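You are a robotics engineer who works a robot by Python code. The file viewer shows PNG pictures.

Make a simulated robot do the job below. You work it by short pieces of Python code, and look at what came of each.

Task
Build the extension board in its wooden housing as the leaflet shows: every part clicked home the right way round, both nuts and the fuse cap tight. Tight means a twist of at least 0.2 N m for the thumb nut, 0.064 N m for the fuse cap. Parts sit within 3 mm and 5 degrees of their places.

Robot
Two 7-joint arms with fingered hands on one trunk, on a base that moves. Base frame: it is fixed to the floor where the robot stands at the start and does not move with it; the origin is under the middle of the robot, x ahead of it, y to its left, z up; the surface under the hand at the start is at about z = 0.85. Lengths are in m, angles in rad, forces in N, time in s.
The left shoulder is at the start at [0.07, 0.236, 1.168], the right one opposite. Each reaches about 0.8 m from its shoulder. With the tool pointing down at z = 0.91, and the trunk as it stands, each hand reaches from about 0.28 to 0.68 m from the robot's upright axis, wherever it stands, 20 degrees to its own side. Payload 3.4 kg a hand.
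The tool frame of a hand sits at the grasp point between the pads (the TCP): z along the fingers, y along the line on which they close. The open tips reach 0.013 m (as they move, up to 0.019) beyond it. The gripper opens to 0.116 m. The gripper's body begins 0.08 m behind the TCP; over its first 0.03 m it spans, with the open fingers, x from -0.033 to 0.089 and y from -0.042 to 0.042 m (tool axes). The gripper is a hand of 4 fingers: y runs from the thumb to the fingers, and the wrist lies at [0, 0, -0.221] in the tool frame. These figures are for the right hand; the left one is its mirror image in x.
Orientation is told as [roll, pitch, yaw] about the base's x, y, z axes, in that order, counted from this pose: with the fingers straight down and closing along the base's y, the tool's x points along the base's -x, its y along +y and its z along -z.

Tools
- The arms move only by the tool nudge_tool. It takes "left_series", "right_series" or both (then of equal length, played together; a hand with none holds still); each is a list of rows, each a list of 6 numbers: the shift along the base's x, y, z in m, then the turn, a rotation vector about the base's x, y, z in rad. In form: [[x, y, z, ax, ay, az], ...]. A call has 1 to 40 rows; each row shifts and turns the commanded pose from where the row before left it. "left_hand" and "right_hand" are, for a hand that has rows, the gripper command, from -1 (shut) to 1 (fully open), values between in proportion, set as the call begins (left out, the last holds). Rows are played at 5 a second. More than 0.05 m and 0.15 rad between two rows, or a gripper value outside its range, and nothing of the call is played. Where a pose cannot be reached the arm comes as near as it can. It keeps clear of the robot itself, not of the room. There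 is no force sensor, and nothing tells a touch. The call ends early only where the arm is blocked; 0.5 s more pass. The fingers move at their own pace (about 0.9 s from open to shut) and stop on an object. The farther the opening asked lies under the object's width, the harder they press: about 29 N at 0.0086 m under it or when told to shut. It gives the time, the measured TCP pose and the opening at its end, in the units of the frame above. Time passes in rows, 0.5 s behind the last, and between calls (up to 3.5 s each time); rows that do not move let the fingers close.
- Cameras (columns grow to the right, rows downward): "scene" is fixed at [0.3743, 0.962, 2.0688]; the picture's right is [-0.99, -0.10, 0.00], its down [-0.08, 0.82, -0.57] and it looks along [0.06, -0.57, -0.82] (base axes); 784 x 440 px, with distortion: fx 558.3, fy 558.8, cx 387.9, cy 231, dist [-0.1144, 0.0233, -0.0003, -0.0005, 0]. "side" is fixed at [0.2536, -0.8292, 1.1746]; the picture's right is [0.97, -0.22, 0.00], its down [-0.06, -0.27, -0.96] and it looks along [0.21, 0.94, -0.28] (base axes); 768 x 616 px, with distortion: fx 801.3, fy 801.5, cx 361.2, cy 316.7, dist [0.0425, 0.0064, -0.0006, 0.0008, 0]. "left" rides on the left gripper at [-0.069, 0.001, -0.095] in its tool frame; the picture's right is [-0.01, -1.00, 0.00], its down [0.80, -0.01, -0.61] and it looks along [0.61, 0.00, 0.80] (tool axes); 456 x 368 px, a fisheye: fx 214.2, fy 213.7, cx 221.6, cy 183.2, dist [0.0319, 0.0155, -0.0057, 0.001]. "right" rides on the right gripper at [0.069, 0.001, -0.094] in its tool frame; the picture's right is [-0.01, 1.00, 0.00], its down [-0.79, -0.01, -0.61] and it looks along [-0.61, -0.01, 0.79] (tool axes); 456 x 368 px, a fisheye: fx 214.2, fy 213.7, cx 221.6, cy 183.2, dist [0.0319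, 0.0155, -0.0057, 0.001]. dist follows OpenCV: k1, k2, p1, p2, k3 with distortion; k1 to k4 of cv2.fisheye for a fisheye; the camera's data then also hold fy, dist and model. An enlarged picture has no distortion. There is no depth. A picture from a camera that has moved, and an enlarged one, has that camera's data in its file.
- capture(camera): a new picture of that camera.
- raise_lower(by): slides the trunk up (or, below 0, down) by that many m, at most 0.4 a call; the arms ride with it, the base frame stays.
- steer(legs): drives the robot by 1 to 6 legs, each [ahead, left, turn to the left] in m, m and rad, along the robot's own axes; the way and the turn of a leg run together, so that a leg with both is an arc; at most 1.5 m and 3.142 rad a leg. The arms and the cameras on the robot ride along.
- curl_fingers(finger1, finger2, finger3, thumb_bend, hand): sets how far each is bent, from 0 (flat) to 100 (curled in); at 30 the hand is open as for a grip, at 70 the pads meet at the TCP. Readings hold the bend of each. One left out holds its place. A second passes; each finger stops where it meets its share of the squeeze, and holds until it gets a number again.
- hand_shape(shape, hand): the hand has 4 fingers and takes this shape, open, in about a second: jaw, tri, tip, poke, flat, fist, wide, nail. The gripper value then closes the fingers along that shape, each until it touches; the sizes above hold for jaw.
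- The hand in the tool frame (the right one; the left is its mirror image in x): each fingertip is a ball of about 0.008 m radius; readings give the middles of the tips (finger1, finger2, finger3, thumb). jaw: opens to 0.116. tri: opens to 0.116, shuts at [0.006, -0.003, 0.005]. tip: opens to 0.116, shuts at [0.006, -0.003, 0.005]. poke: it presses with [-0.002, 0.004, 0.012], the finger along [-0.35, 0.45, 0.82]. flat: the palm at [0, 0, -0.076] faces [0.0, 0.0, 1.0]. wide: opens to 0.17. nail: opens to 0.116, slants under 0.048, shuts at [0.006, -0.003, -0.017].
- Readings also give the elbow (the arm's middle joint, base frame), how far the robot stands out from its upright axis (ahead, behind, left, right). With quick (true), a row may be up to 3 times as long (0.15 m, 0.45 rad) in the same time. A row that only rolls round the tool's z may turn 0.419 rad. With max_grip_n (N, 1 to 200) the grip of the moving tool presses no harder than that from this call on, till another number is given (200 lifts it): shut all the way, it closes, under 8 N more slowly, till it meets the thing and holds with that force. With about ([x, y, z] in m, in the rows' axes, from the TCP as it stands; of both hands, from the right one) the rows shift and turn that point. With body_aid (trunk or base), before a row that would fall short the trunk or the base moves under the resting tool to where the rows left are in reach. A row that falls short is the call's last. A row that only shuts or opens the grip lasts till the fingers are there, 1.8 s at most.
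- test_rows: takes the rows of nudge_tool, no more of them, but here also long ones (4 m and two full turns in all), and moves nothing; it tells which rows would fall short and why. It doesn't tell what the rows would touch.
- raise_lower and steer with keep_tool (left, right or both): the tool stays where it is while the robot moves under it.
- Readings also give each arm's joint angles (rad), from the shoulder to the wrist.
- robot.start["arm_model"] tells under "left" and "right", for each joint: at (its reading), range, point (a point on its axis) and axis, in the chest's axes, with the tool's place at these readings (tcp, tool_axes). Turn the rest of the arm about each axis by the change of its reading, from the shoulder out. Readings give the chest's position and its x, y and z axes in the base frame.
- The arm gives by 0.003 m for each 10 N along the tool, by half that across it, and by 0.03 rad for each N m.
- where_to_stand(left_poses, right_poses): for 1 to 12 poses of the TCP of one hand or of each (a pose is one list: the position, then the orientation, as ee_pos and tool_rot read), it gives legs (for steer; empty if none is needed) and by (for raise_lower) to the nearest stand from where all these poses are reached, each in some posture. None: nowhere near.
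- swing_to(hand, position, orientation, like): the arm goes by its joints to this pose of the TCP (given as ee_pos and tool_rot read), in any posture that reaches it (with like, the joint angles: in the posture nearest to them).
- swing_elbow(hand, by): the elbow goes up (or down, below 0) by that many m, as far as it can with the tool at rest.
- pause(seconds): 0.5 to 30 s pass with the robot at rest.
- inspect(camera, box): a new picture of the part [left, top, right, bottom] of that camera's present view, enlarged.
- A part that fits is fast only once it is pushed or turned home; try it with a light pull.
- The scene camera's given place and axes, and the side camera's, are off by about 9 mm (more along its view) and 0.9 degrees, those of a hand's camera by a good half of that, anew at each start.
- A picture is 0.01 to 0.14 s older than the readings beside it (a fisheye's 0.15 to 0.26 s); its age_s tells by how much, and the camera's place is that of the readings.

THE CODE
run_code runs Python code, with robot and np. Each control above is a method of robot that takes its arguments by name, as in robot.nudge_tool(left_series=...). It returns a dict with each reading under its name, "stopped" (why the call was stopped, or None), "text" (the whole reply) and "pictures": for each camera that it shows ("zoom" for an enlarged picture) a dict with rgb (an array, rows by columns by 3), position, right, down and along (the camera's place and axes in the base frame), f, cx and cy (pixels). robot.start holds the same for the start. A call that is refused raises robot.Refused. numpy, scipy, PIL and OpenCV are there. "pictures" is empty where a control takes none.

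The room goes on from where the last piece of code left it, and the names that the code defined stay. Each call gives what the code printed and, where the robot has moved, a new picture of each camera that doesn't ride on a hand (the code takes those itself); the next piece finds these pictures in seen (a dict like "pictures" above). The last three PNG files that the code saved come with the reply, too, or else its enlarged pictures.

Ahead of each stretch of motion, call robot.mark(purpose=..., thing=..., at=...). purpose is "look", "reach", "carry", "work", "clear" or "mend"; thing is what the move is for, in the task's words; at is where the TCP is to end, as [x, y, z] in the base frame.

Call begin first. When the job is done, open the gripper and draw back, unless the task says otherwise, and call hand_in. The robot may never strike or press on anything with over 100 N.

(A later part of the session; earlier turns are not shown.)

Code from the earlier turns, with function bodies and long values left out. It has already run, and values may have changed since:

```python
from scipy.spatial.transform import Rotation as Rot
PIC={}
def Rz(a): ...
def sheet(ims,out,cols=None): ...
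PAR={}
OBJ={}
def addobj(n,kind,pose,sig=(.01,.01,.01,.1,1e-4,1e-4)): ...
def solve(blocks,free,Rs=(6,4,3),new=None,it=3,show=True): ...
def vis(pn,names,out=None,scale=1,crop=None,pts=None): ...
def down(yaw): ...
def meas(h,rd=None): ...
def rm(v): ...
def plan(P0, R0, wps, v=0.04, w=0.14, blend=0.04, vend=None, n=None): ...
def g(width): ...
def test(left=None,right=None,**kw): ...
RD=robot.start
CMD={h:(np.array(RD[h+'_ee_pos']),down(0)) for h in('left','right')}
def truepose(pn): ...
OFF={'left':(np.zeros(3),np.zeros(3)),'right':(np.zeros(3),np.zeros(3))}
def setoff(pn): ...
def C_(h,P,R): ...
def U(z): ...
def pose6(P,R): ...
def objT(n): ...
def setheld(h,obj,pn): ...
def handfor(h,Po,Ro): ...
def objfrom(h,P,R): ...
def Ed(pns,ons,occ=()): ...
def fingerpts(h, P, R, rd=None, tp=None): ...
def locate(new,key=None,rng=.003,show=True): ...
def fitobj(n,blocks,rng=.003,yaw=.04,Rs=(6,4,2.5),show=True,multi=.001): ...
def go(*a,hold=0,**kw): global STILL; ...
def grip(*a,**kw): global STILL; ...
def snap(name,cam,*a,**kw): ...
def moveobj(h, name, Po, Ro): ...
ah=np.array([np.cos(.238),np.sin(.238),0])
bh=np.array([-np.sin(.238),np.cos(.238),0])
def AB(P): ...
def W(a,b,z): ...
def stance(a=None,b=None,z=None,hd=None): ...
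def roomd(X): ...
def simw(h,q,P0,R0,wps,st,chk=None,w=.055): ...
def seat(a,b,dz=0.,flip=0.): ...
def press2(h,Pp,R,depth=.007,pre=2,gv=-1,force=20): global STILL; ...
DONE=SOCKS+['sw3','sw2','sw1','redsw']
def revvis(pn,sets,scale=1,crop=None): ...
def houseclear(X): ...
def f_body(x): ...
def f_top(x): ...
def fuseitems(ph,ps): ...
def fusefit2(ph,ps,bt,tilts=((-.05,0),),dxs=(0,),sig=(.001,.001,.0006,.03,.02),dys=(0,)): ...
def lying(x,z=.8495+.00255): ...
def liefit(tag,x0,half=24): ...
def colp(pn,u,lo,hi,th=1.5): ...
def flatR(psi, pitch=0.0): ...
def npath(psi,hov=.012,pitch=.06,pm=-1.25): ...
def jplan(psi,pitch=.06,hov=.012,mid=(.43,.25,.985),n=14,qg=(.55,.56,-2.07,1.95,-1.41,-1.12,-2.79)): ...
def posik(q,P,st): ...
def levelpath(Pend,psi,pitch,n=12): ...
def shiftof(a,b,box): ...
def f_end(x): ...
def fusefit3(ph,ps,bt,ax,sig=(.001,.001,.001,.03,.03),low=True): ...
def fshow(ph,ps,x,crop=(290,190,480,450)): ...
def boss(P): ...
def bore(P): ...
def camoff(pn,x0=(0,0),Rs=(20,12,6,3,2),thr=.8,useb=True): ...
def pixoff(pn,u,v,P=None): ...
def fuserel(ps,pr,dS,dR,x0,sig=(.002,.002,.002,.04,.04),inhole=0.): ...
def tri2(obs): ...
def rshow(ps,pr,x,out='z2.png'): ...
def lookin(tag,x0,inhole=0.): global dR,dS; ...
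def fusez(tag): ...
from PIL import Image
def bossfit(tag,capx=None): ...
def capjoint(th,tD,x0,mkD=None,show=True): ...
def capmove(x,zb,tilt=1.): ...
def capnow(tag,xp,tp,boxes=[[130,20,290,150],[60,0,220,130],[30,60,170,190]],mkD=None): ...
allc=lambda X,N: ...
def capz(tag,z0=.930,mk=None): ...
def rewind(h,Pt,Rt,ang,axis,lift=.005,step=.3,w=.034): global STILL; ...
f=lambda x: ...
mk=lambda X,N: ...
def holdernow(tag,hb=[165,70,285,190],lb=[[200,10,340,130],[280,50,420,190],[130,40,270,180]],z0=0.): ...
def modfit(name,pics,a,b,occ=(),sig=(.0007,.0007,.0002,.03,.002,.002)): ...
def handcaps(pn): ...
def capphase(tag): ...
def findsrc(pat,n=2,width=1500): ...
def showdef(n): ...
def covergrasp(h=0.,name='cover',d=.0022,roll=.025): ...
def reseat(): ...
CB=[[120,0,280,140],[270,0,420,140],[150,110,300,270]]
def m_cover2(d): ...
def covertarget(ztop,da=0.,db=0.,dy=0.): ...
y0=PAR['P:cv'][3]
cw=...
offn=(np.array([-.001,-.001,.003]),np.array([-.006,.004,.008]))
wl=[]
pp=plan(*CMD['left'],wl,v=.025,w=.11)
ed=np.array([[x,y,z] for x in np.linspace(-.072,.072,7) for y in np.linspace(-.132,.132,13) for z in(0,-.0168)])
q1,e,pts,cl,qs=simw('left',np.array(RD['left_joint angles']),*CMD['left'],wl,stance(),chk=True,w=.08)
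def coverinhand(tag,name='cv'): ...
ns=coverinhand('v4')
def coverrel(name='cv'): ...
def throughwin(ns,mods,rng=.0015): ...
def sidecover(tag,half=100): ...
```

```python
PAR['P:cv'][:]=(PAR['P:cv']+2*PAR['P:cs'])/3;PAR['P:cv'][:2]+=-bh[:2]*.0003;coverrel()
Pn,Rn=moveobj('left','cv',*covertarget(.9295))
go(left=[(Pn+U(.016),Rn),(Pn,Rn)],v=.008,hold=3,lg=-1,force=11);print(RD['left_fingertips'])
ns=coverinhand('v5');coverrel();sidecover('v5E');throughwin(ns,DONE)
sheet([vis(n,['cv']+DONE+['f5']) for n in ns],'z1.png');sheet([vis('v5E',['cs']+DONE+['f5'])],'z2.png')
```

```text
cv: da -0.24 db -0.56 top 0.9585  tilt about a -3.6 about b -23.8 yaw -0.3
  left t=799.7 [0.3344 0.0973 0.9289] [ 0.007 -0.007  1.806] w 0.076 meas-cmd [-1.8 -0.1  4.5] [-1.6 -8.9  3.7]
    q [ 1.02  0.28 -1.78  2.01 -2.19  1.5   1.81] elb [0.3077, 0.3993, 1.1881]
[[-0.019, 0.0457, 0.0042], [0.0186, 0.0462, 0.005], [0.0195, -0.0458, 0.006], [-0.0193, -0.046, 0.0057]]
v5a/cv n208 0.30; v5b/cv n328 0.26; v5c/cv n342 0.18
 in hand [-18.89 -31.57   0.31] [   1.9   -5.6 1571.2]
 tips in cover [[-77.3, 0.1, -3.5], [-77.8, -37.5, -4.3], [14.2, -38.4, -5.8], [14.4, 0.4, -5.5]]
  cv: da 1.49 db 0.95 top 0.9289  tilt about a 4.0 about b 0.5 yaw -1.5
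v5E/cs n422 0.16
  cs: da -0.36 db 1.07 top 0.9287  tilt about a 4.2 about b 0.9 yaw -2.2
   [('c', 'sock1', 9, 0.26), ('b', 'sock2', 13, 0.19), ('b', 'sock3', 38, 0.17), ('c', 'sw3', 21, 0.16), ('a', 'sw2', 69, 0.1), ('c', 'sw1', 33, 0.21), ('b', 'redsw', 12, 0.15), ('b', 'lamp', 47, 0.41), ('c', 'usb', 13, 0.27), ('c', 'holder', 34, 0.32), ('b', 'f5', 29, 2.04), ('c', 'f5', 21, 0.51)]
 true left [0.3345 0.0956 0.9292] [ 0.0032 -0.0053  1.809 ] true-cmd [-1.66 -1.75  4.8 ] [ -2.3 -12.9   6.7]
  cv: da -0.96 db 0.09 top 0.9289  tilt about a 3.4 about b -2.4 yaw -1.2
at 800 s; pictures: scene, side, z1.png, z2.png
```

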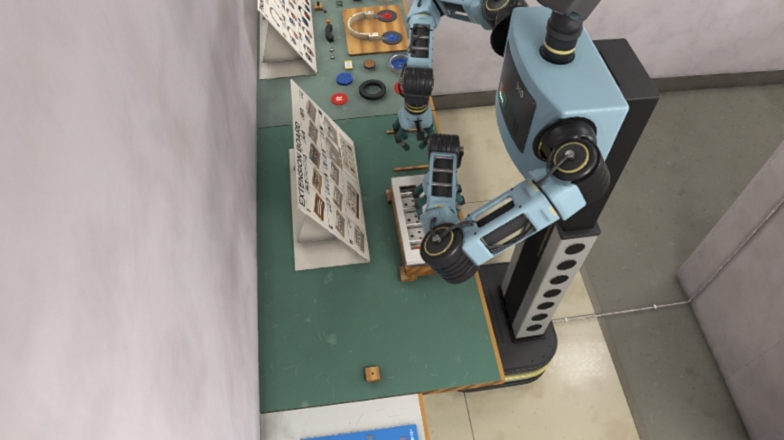

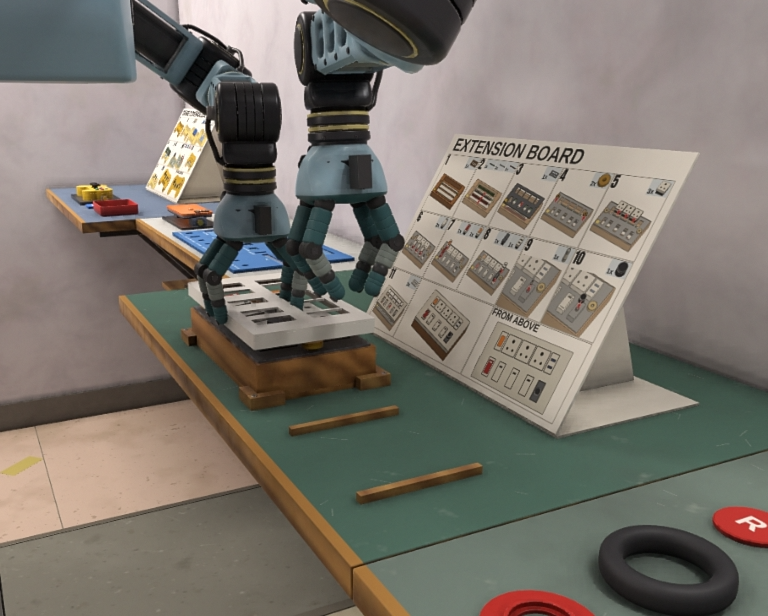

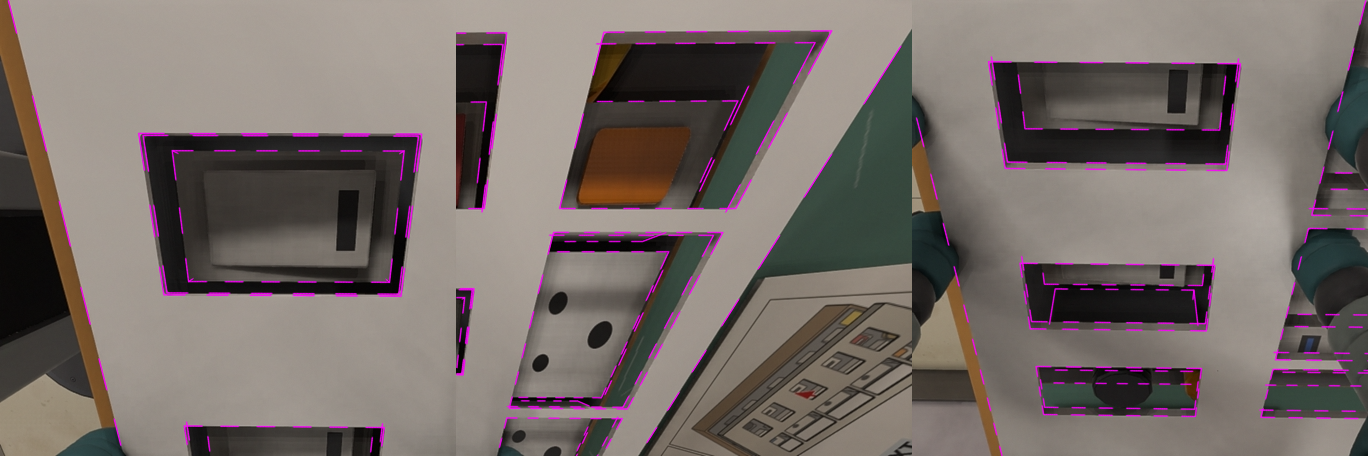

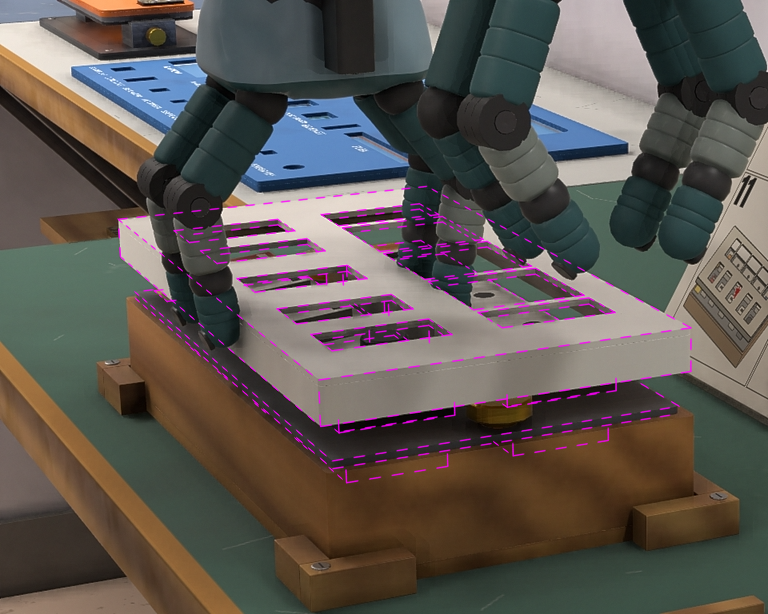

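```python
PAR['P:cv'][3:]=(PAR['P:cv'][3:]+PAR['P:cs'][3:])/2;PAR['P:cv'][:2]+=ah[:2]*.00007;coverrel()
Pn,Rn=moveobj('left','cv',*covertarget(.9268))
go(left=[(Pn,Rn)],v=.002,hold=3)
CB=[[120,0,280,140],[270,0,420,140],[150,110,300,270]]
def coverlook(tag):
    global CB
    ns=coverinhand(tag)
    for c,bx in zip('defg',[[150,10,290,90],[165,115,270,180],[170,195,262,265],[290,10,400,120]]): snap(tag+c,'left',box=bx);handcaps(tag+c);ns.append(tag+c)
    bl=Ed(ns,'cv');solve(bl,['P:cv'],Rs=(3,2),show=False);setheld('left','cv',ns[0])
    throughwin(ns,DONE);sidecover(tag+'E');return ns
ns=coverlook('v6')
sheet([vis(n,['cv']+DONE) for n in ns[3:6]],'z1.png');sheet([vis('v6E',['cs']+DONE+['f5'])],'z2.png')
```

```text
cv: da -0.89 db 0.09 top 0.9289  tilt about a 3.8 about b -0.7 yaw -1.7
  left t=801.0 [0.3354 0.097  0.9272] [0.01  0.002 1.808] w 0.076 meas-cmd [-1.7 -0.4  4.8] [-7.2 -7.8  4. ]
    q [ 1.02  0.28 -1.78  2.   -2.2   1.49  1.8 ] elb [0.3077, 0.4022, 1.1888]
v6a/cv n208 0.31; v6b/cv n329 0.29; v6c/cv n344 0.19
 in hand [-18.89 -31.57   0.3 ] [   2.    -5.7 1571.2]
 tips in cover [[-77.3, 0.1, -3.5], [-77.8, -37.5, -4.3], [14.2, -38.4, -5.9], [14.4, 0.4, -5.5]]
 in hand [-18.88 -31.6    0.26] [   1.9   -5.  1571.1]
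   [('c', 'sock1', 7, 0.12), ('b', 'sock2', 15, 0.39), ('g', 'sock2', 21, 0.14), ('b', 'sock3', 40, 0.29), ('g', 'sock3', 70, 0.15), ('c', 'sw3', 20, 0.15), ('f', 'sw3', 36, 0.11), ('a', 'sw2', 69, 0.09), ('d', 'sw2', 84, 0.08), ('c', 'sw1', 33, 0.18), ('e', 'sw1', 55, 0.18), ('b', 'redsw', 15, 0.06), ('b', 'lamp', 49, 0.18), ('g', 'lamp', 40, 0.82), ('c', 'usb', 13, 0.05), ('c', 'holder', 34, 0.62), ('f', 'holder', 61, 0.62), ('b', 'f5', 29, 1.98), ('c', 'f5', 21, 0.33), ('f', 'f5', 15, 0.46), ('g', 'f5', 21, 0.07)]
 true left [0.3354 0.0953 0.9273] [0.0064 0.0029 1.8092] true-cmd [-1.68 -2.12  4.87] [ -7.2 -11.6   5.3]
  cv: da -0.12 db -0.43 top 0.9268  tilt about a -4.8 about b 1.4 yaw -0.8
v6E/cs n422 0.14
  cs: da 0.01 db -0.68 top 0.9268  tilt about a -4.4 about b 3.9 yaw -2.1
at 801 s; pictures: scene, side, z1.png, z2.png
```

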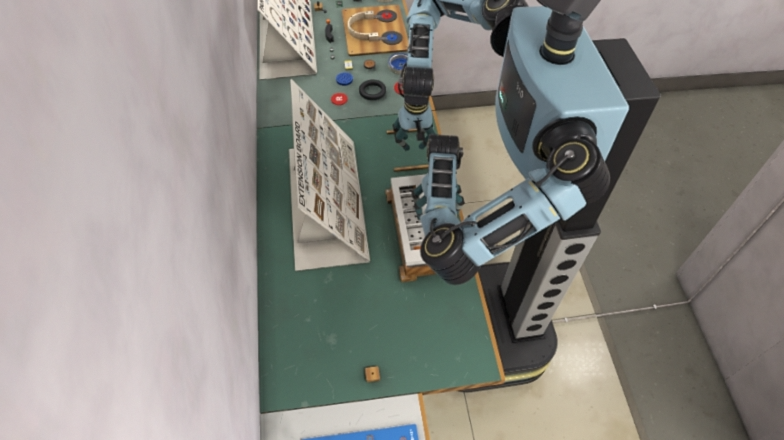

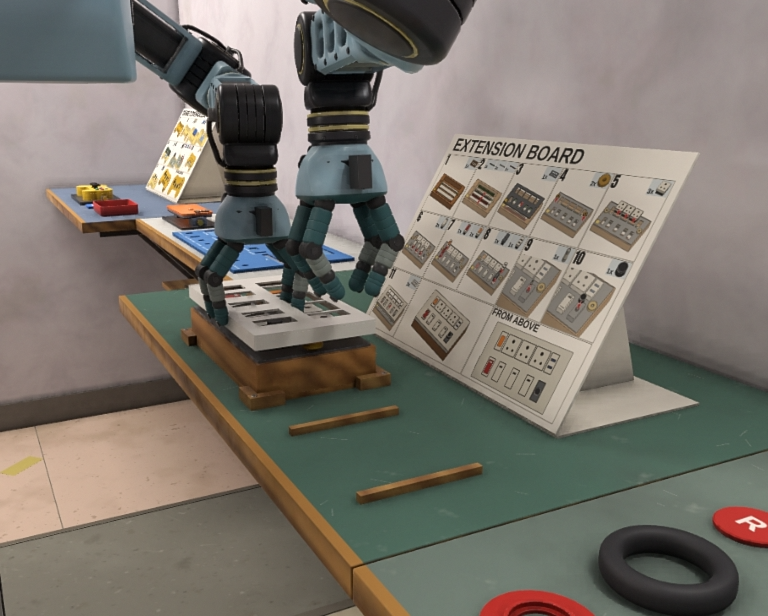

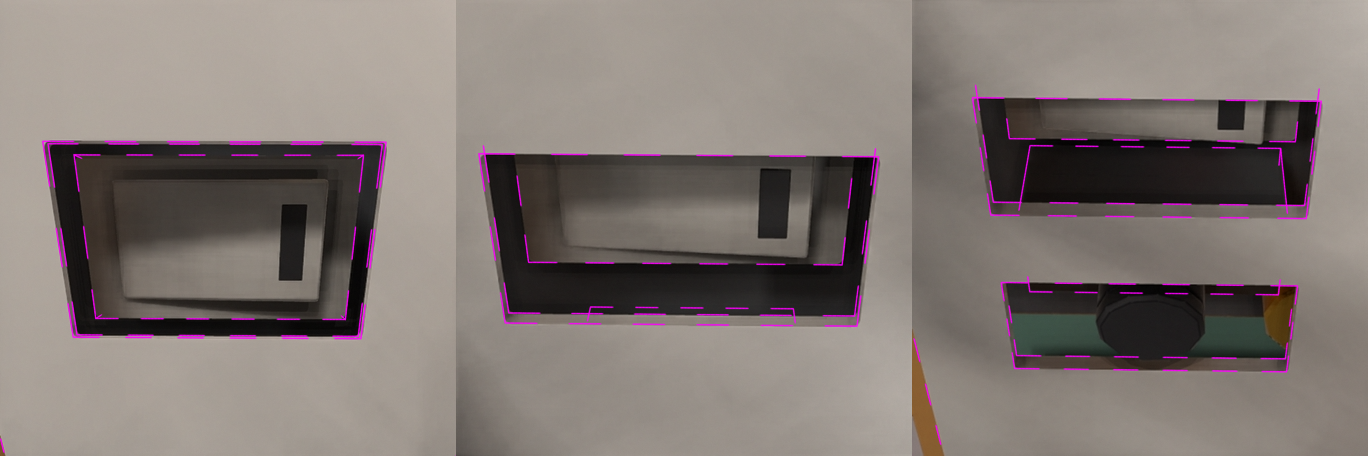

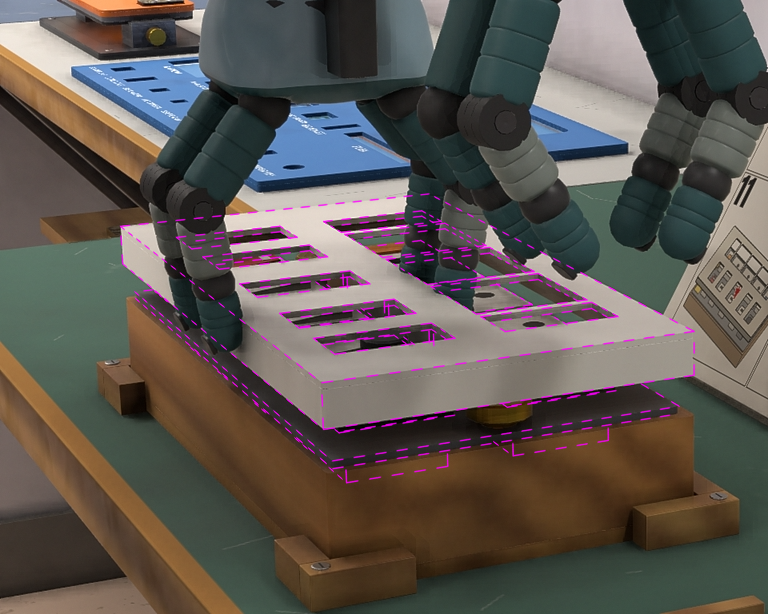

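```python
Po,Ro=objT('cv');Pn,Rn=moveobj('left','cv',Po+bh*.0005+ah*.00005,rm(ah*.001)@Rz(.0012)@Ro)
go(left=[(Pn,Rn)],v=.002,hold=2)
ns=coverlook('v7')
sheet([vis(n,['cv']+DONE) for n in (ns[3],ns[4],ns[6])],'z1.png')
r=robot.inspect(camera='right',box=[110,0,330,110]);Image.fromarray(r['pictures']['zoom']['rgb']).save('z2.png')
```

```text
left t=801.8 [0.336  0.0966 0.9268] [0.01  0.002 1.808] w 0.076 meas-cmd [-1.  -1.3  4.4] [-8.1 -8.1  2.8]
    q [ 1.02  0.28 -1.78  2.   -2.2   1.49  1.8 ] elb [0.3091, 0.4018, 1.188]
v7a/cv n208 0.32; v7b/cv n329 0.30; v7c/cv n341 0.20
 in hand [-18.89 -31.57   0.3 ] [   1.9   -5.7 1571.2]
 tips in cover [[-77.3, 0.1, -3.5], [-77.8, -37.5, -4.3], [14.2, -38.4, -5.9], [14.4, 0.4, -5.5]]
 in hand [-18.88 -31.59   0.26] [   1.9   -5.  1571.2]
   [('c', 'sock1', 8, 0.3), ('b', 'sock2', 14, 0.37), ('g', 'sock2', 19, 0.3), ('b', 'sock3', 40, 0.22), ('g', 'sock3', 71, 0.15), ('c', 'sw3', 34, 0.31), ('e', 'sw3', 7, 1.57), ('f', 'sw3', 36, 0.1), ('a', 'sw2', 69, 0.16), ('d', 'sw2', 86, 0.14), ('c', 'sw1', 33, 0.21), ('e', 'sw1', 55, 0.18), ('b', 'redsw', 13, 0.09), ('b', 'lamp', 49, 0.33), ('g', 'lamp', 39, 0.96), ('c', 'usb', 14, 0.07), ('c', 'holder', 34, 0.6), ('f', 'holder', 61, 0.6), ('b', 'f5', 28, 1.97), ('c', 'f5', 22, 0.21), ('f', 'f5', 16, 0.64), ('g', 'f5', 20, 0.1)]
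 true left [0.3355 0.0956 0.9267] [0.0064 0.0032 1.809 ] true-cmd [-1.55 -2.29  4.27] [ -8.5 -11.9   3.9]
  cv: da 0.03 db -0.16 top 0.9261  tilt about a -5.1 about b 1.3 yaw -1.1
v7E/cs n419 0.15
  cs: da 0.14 db -0.37 top 0.9262  tilt about a -4.5 about b 4.0 yaw -2.4
at 802 s; pictures: scene, side, z1.png, z2.png
```

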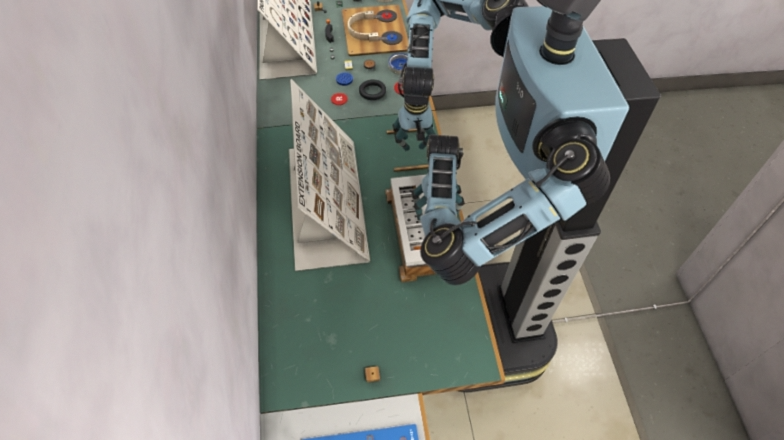

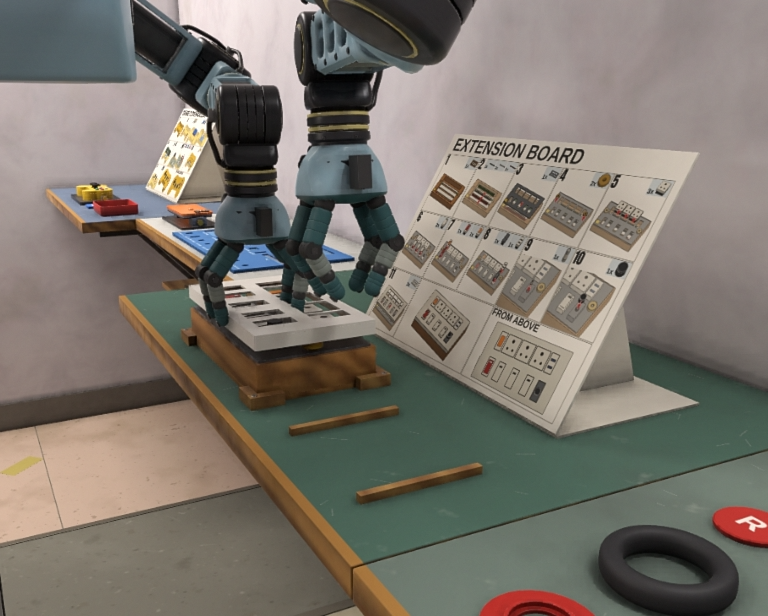

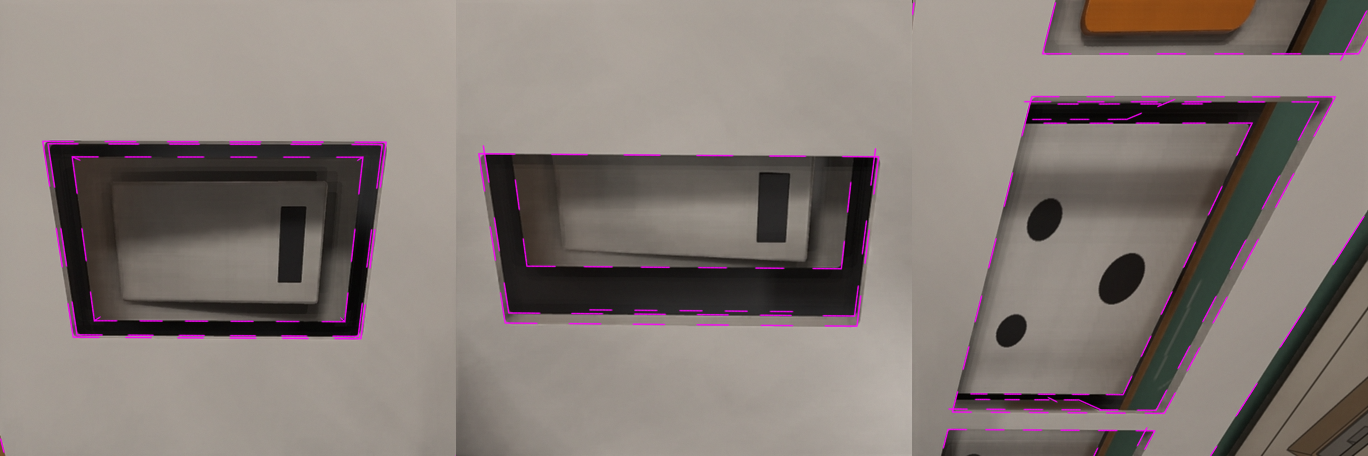

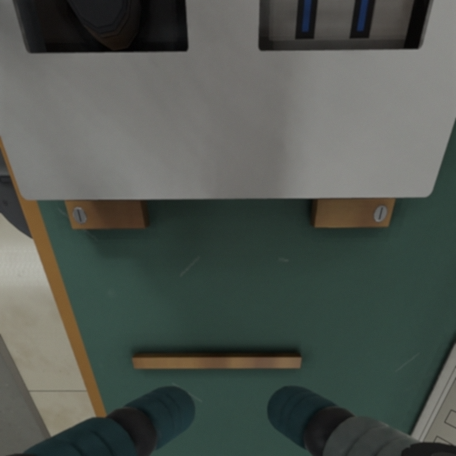

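```python
grip('left',g(.096),rows=2);print(RD['left_fingertips'])
ns=[]
for c,bx in zip('abcd',[[120,0,280,140],[270,0,420,140],[150,110,300,270],[150,10,290,90]]): snap('v8'+c,'left',box=bx);handcaps('v8'+c);ns.append('v8'+c)
PAR['P:cv'][:]=pose6(*covertarget(.9125));sidecover('v8E')
sheet([revvis(n,[]) for n in ns[:3]],'z1.png');sheet([vis('v8E',['cs'])],'z2.png')
snap('v8F','side',seat(0,-.1,-.008)[0],70);sheet([revvis('v8F',[])],'z3.png')
```

```text
left t=803.0 [0.3362 0.0964 0.9272] [0.011 0.002 1.818] w 0.0968 meas-cmd [-0.8 -1.5  4.8] [-8.3 -7.2 12.8]
[[-0.019, 0.0558, 0.0053], [0.0192, 0.0552, 0.0049], [0.0189, -0.0561, 0.005], [-0.0185, -0.0559, 0.0062]]
v8E/cs n412 0.40
  cs: da 0.69 db -0.40 top 0.9126  tilt about a 0.3 about b -0.4 yaw -3.4
at 803 s; pictures: scene, side, z1.png, z2.png, z3.png
```

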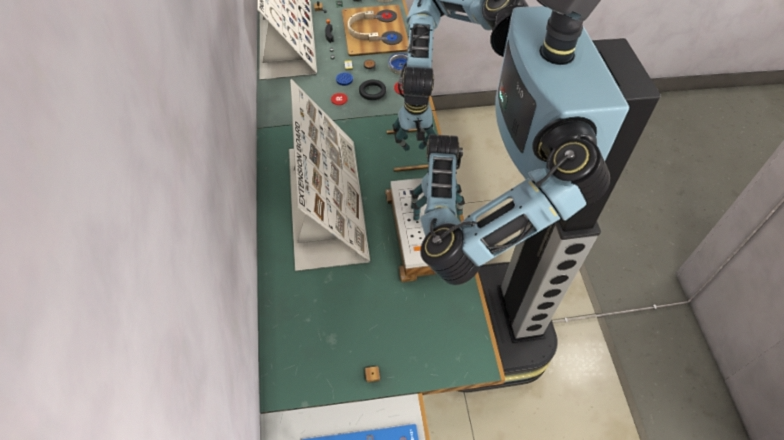

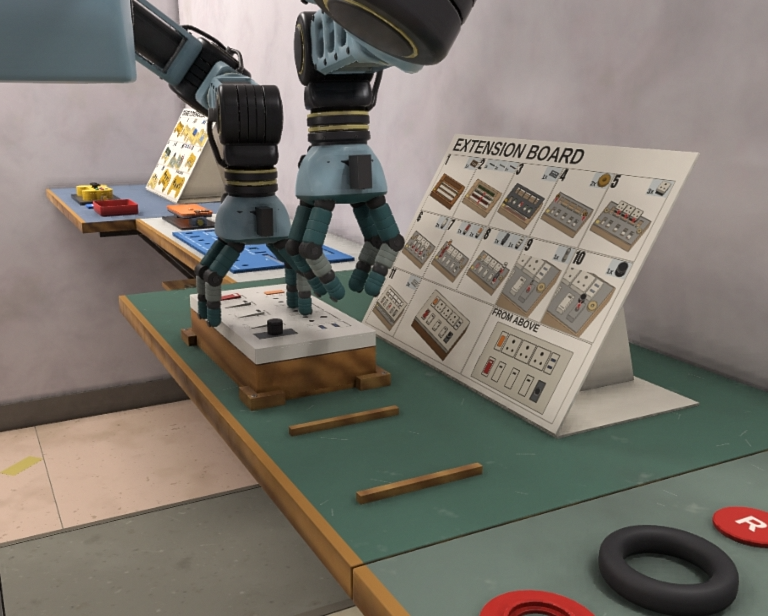

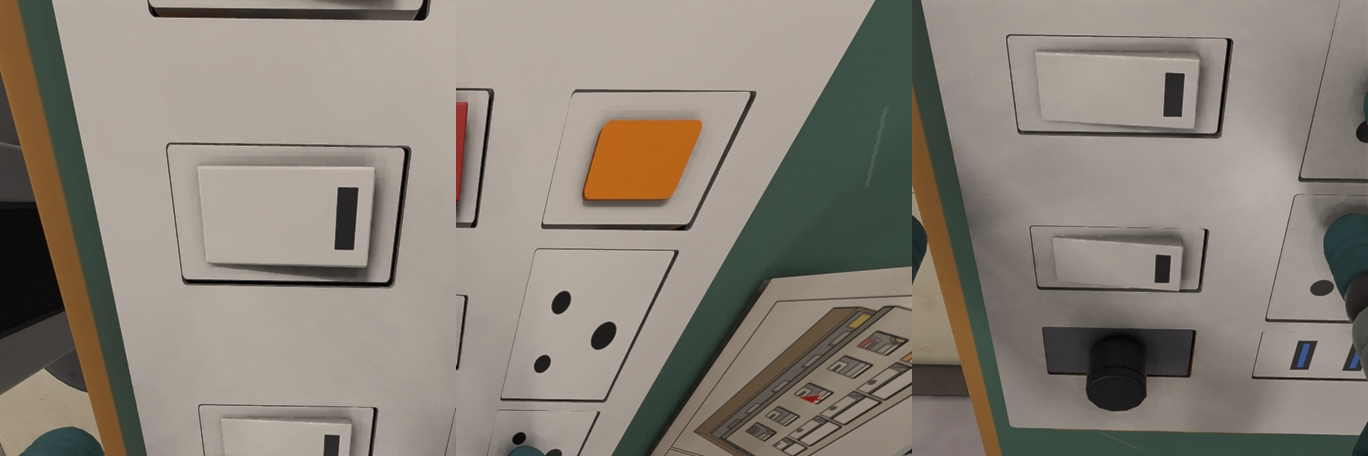

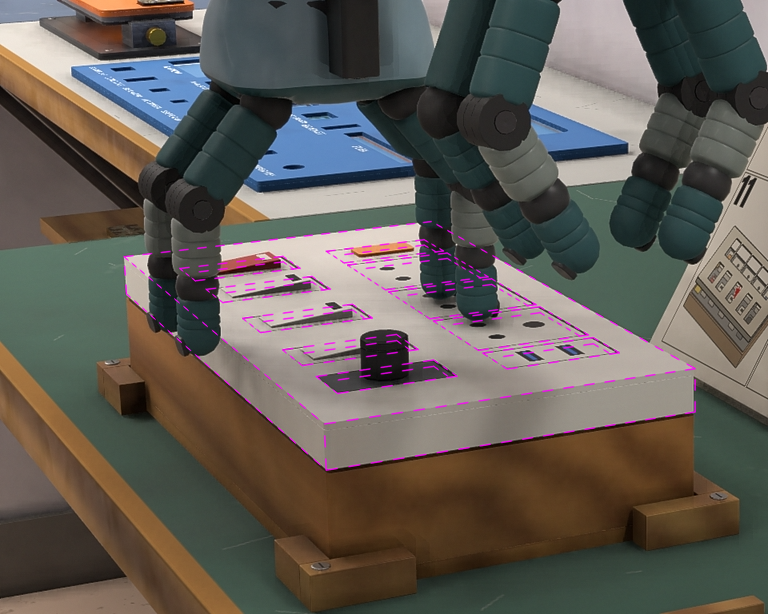

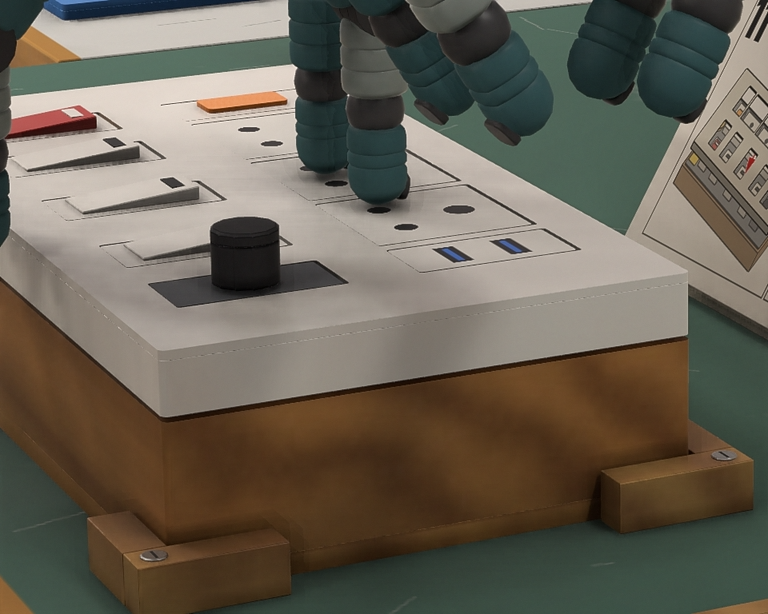

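```python
OFF['left']=(np.array([-.0015,-.002,.0045]),np.array([-.007,-.010,.008]))
Pp=np.r_[seat(.0003,0)[0][:2],.9126+.015];Rp=down(PAR['P:f5'][3]+np.pi/2)
robot.mark(purpose='work',thing='white cover',at=[float(x) for x in Pp])
P0,R0=CMD['left']
go(left=[(P0+U(.012),R0)],v=.012)
go(left=[C_('left',Pp+U(.014),Rp)],lg=-1,force=15,v=.012,hold=1);print(RD['left_fingertips'])
press2('left',Pp,Rp,depth=.011,pre=1,gv=None)
PAR['P:cv'][:]=pose6(*covertarget(.9116));sidecover('v9E')
snap('v9F','side',seat(0,-.1,-.008)[0],70);sheet([revvis('v8F',[]),revvis('v9F',[])],'z2.png')
snap('v9c','left',box=[150,110,300,270]);sheet([revvis('v9c',[])],'z1.png')
```

```text
left t=803.9 [0.3367 0.0979 0.9384] [0.011 0.001 1.817] w 0.0968 meas-cmd [-0.3 -0.   4. ] [-7.4 -6.9 11.8]
    q [ 1.03  0.29 -1.75  2.03 -2.17  1.52  1.81] elb [0.3096, 0.4017, 1.1926]
  left t=806.0 [0.3619 0.1233 0.941 ] [0.002 0.002 1.808] w 0.044 meas-cmd [-1.6 -0.3  3.9] [-9.4 -8.5  6.2]
    q [ 1.07  0.36 -1.73  2.02 -2.14  1.48  1.71] elb [0.3089, 0.4203, 1.2044]
[[-0.0189, 0.0321, 0.0051], [0.0193, 0.0305, 0.0054], [0.0189, -0.0311, 0.0055], [-0.0191, -0.0284, 0.005]]
  left t=808.5 [0.3626 0.123  0.9255] [ 0.    -0.008  1.809] w 0.0 meas-cmd [-0.9 -0.6 13.4] [ 0.8 -8.1  7.2]
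  TCP over contact mm -2.1, force about 30 N
v9E/cs n427 0.20
  cs: da 0.50 db -0.22 top 0.9114  tilt about a 0.3 about b -0.9 yaw -2.1
at 809 s; pictures: scene, side, z2.png, z1.png
```

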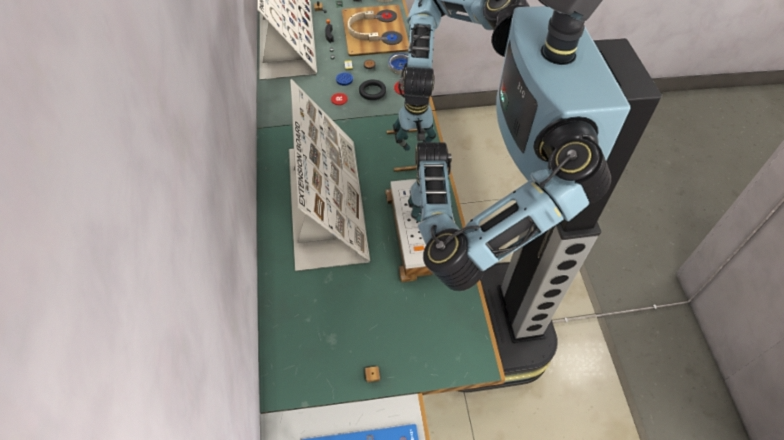

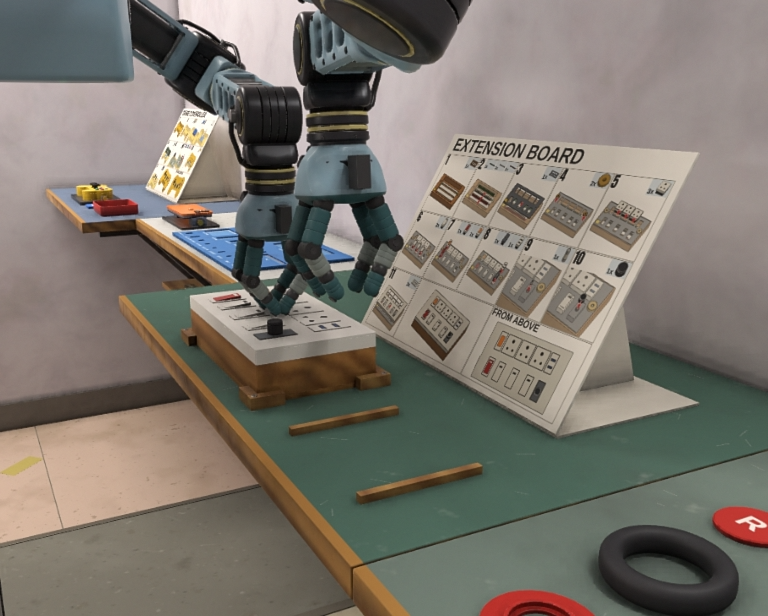

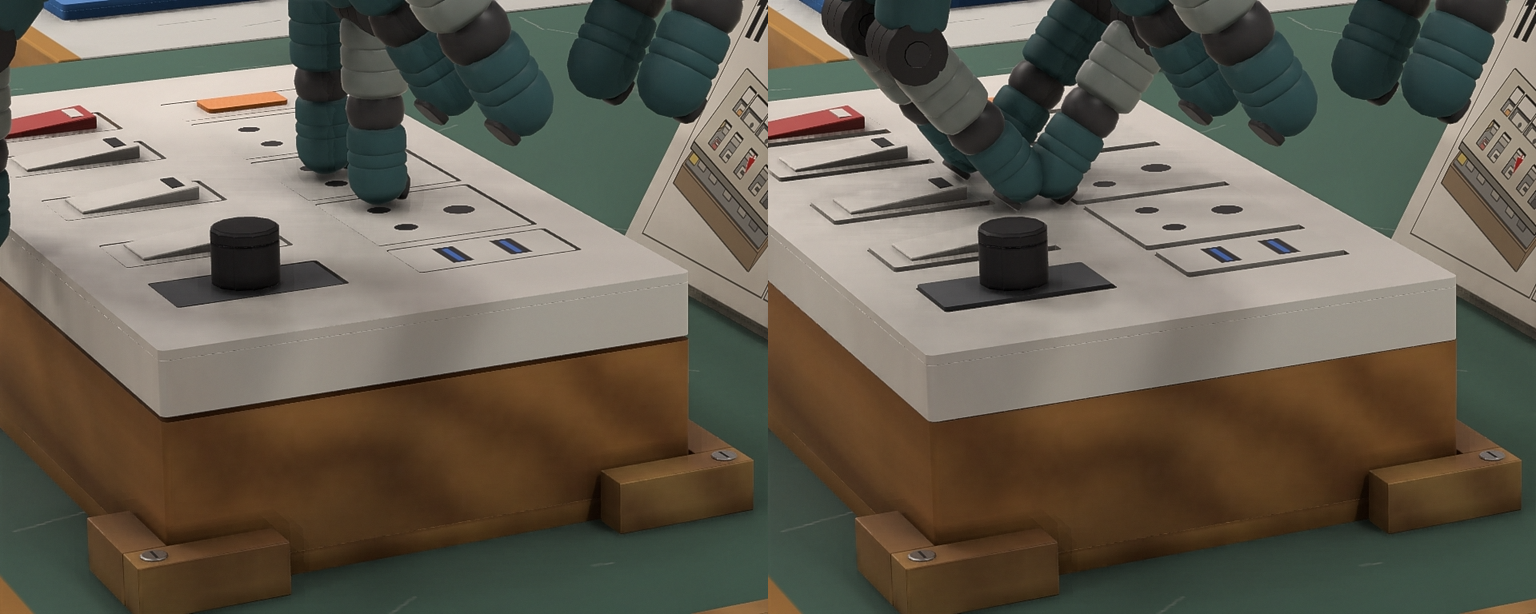

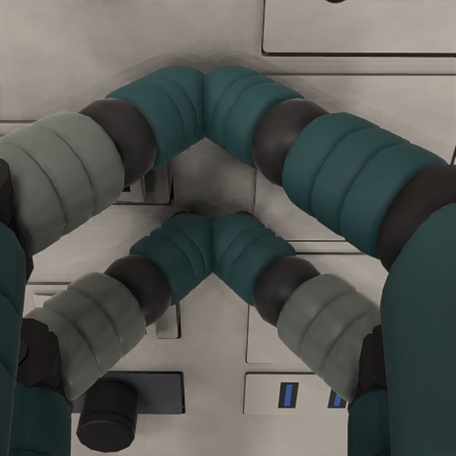

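```python
P0,R0=CMD['left']
robot.mark(purpose='clear',thing='white cover',at=[float(x) for x in Pp+U(.05)])
go(left=[(P0+U(.012),R0),(P0+U(.06),R0)],v=.015,hold=2)
PAR['P:cv'][:]=pose6(*covertarget(.9116));sidecover('v10E')
snap('v10F','side',seat(0,-.1,-.008)[0],70);snap('v10G','side',seat(-.04,.06,-.008)[0],45);sheet([revvis('v10F',[]),revvis('v10G',[])],'z2.png')
snap('v10H','side',seat(0,-.06,0)[0],50);snap('v10I','side',seat(0,.06,0)[0],50);sheet([revvis('v10H',[]),revvis('v10I',[])],'z1.png')
b=robot.capture(camera='left')['pictures']['left']['rgb'];Image.fromarray(b).resize((912,736),Image.LANCZOS).save('z3.png')
```

```text
left t=810.2 [0.3625 0.1233 0.9769] [ 0.    -0.002  1.809] w 0.0 meas-cmd [-1.  -0.3  4.8] [-5.1 -9.5  7.2]
    q [ 1.11  0.37 -1.66  2.08 -2.07  1.56  1.73] elb [0.3124, 0.4259, 1.2167]
v10E/cs n492 0.20
  cs: da 0.49 db -0.16 top 0.9115  tilt about a 0.4 about b -1.0 yaw -1.6
at 810 s; pictures: scene, side, z2.png, z1.png, z3.png
```

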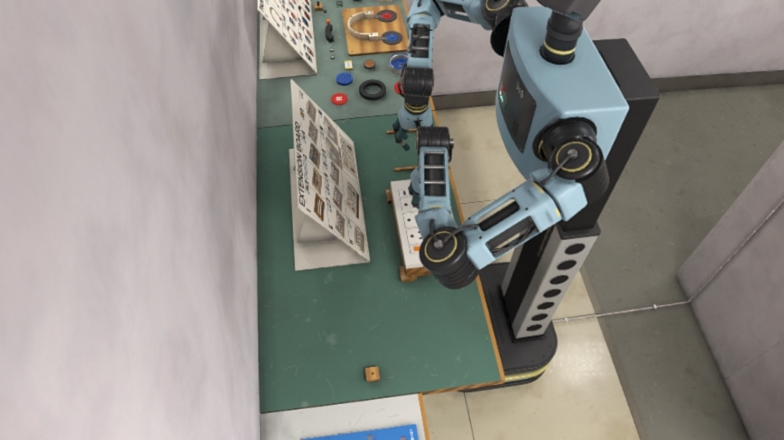

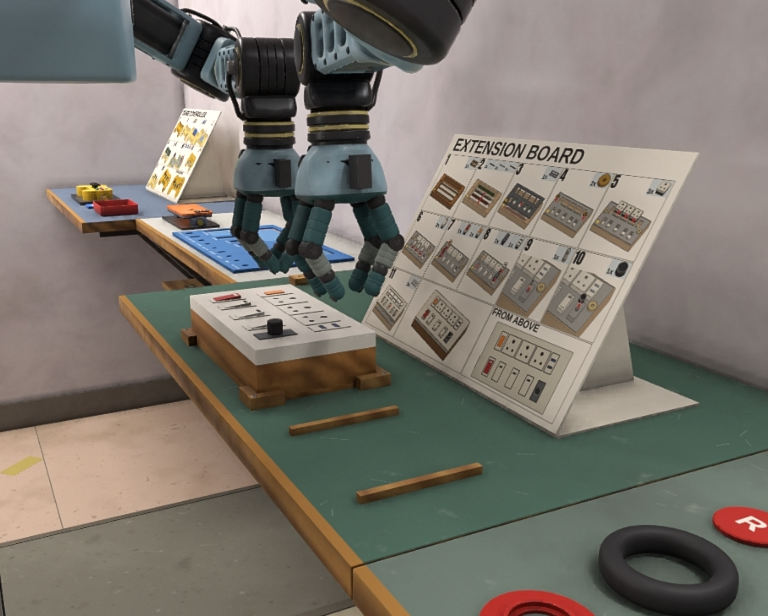

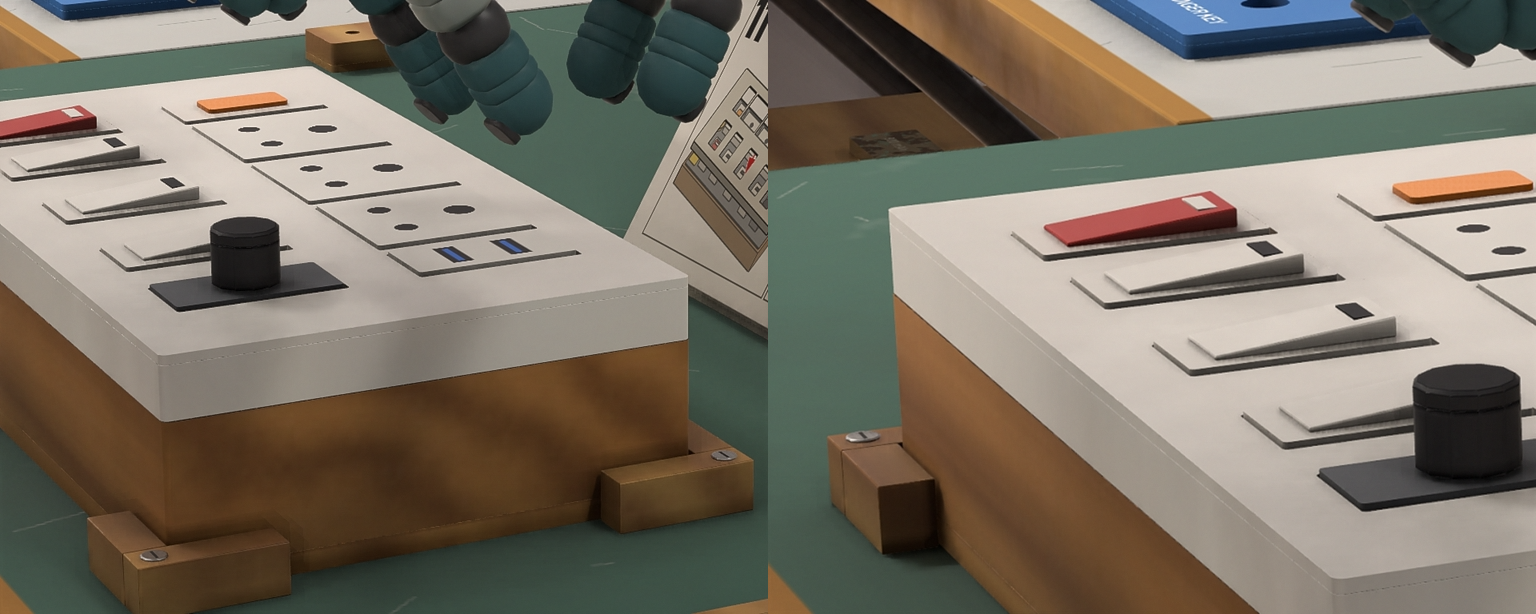

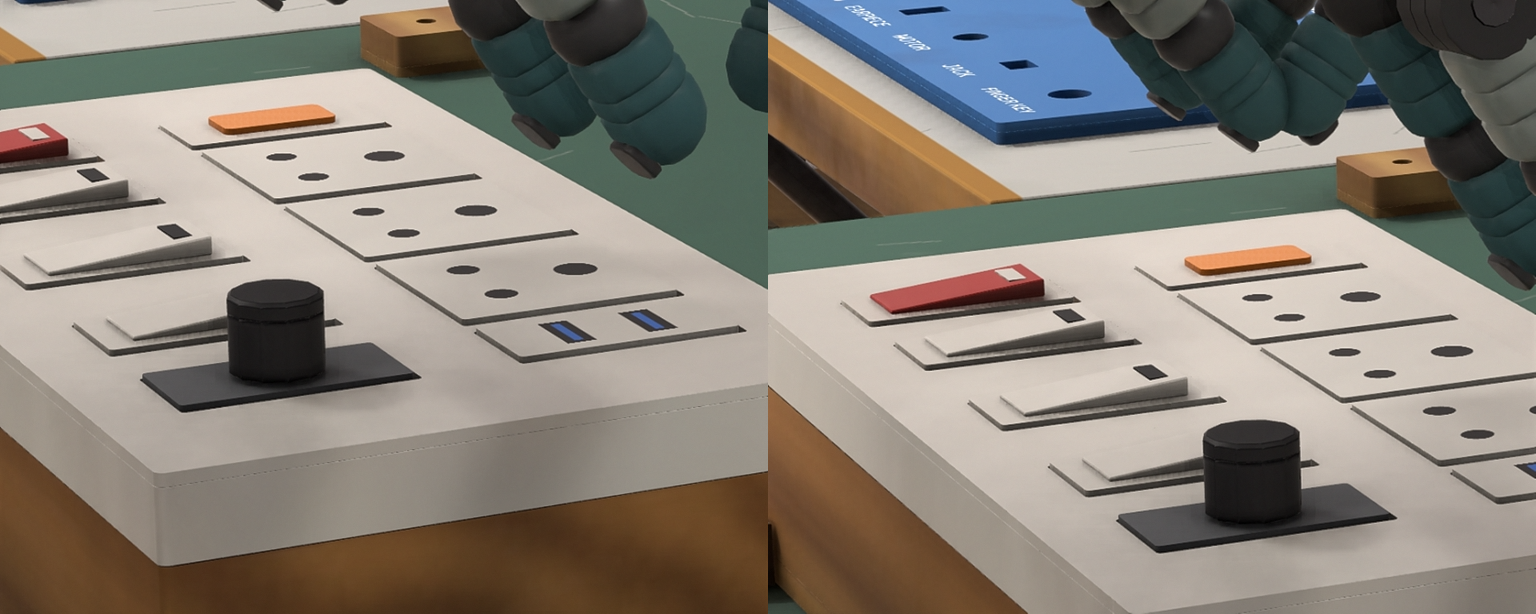

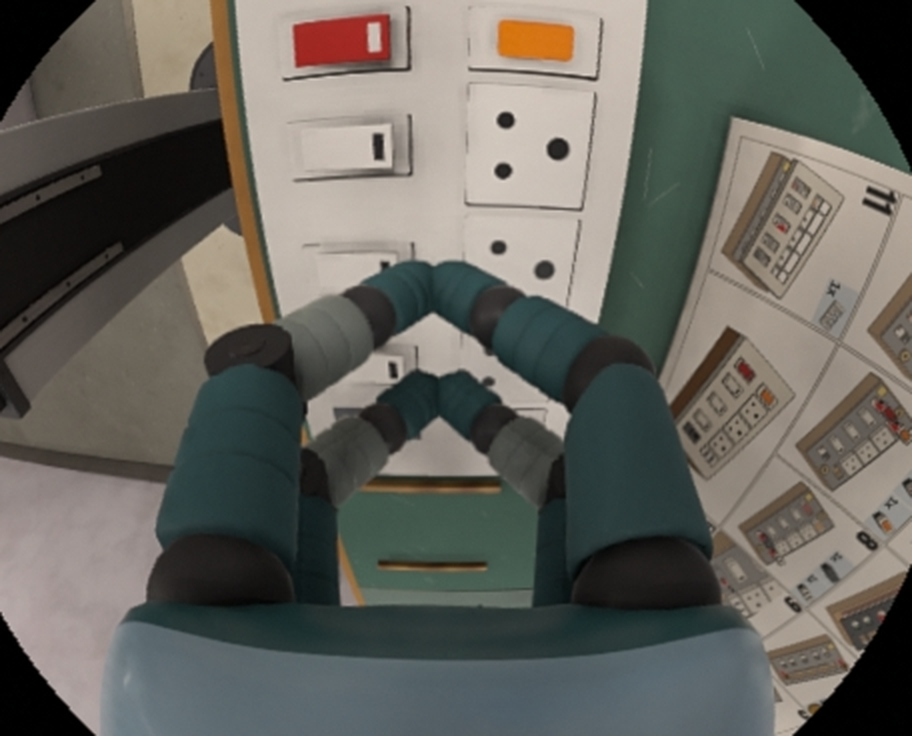

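```python
wl=[(W(.40,.16,1.03),Rz(-.5)@CMD['left'][1])];wr=[(W(.39,-.24,1.04),CMD['right'][1])]
t=test(left=wl,right=wr)
if 'every row is in reach' in t:
    robot.mark(purpose='clear',thing='extension board',at=[float(x) for x in wl[0][0]])
    go(left=wl,right=wr,lg=1,rg=1,force=200,v=.03,hold=2)
snap('w1D','side',seat(0,-.05)[0],55);snap('w1E','side',seat(0,.05)[0],52);snap('w1S','scene',seat(0,0)[0],55)
PAR['P:cv'][:]=PAR['P:cs'];hs={}
for n in DONE:
    addobj(n+'_s',OBJ[n],PAR['P:'+n].copy(),(.0003,.0002,.001,.004,.001,.001));bl=Ed(['w1D','w1E'],n+'_s',['cv']+[o for o in DONE if o!=n]);solve(bl,['P:'+n+'_s'],Rs=(4,3,2),show=False);hs[n]=round((PAR['P:'+n+'_s'][2]-.9125)*1000,2)
print(hs,RD['left_width'],RD['right_width'])
sheet([revvis('w1S',[])],'z1.png');sheet([revvis('w1D',[]),revvis('w1E',[])],'z2.png')
r=robot.inspect(camera='side',box=[465,300,585,430]);Image.fromarray(r['pictures']['zoom']['rgb']).save('z3.png')
```

```text
6 rows: right hand would fall short: row 6 (row 6: joint 4 at its end (1 is at the shoulder); short by 0.007 m and 0.0 rad; the last pose is in reach with the trunk moved by 0.05 m; with body_aid the robot looks for a place from which the rows are in reach)
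left fingertips at the last pose, as now bent (base frame): [[0.348, 0.269, 1.03], [0.34, 0.232, 1.03], [0.35, 0.23, 1.031], [0.358, 0.267, 1.031]]
right fingertips at the last pose, as now bent (base frame): [[0.449, -0.12, 1.034], [0.457, -0.157, 1.038], [0.42, -0.167, 1.038], [0.41, -0.13, 1.035]]
{'sock1': np.float64(-0.05), 'sock2': np.float64(-0.16), 'sock3': np.float64(-0.07), 'sw3': np.float64(-0.12), 'sw2': np.float64(-0.13), 'sw1': np.float64(-0.15), 'redsw': np.float64(-0.14), 'lamp': np.float64(-0.21), 'usb': np.float64(0.08), 'holder': np.float64(-0.13)} 0.0 0.0219
at 810 s; pictures: scene, side, z1.png, z2.png, z3.png
```

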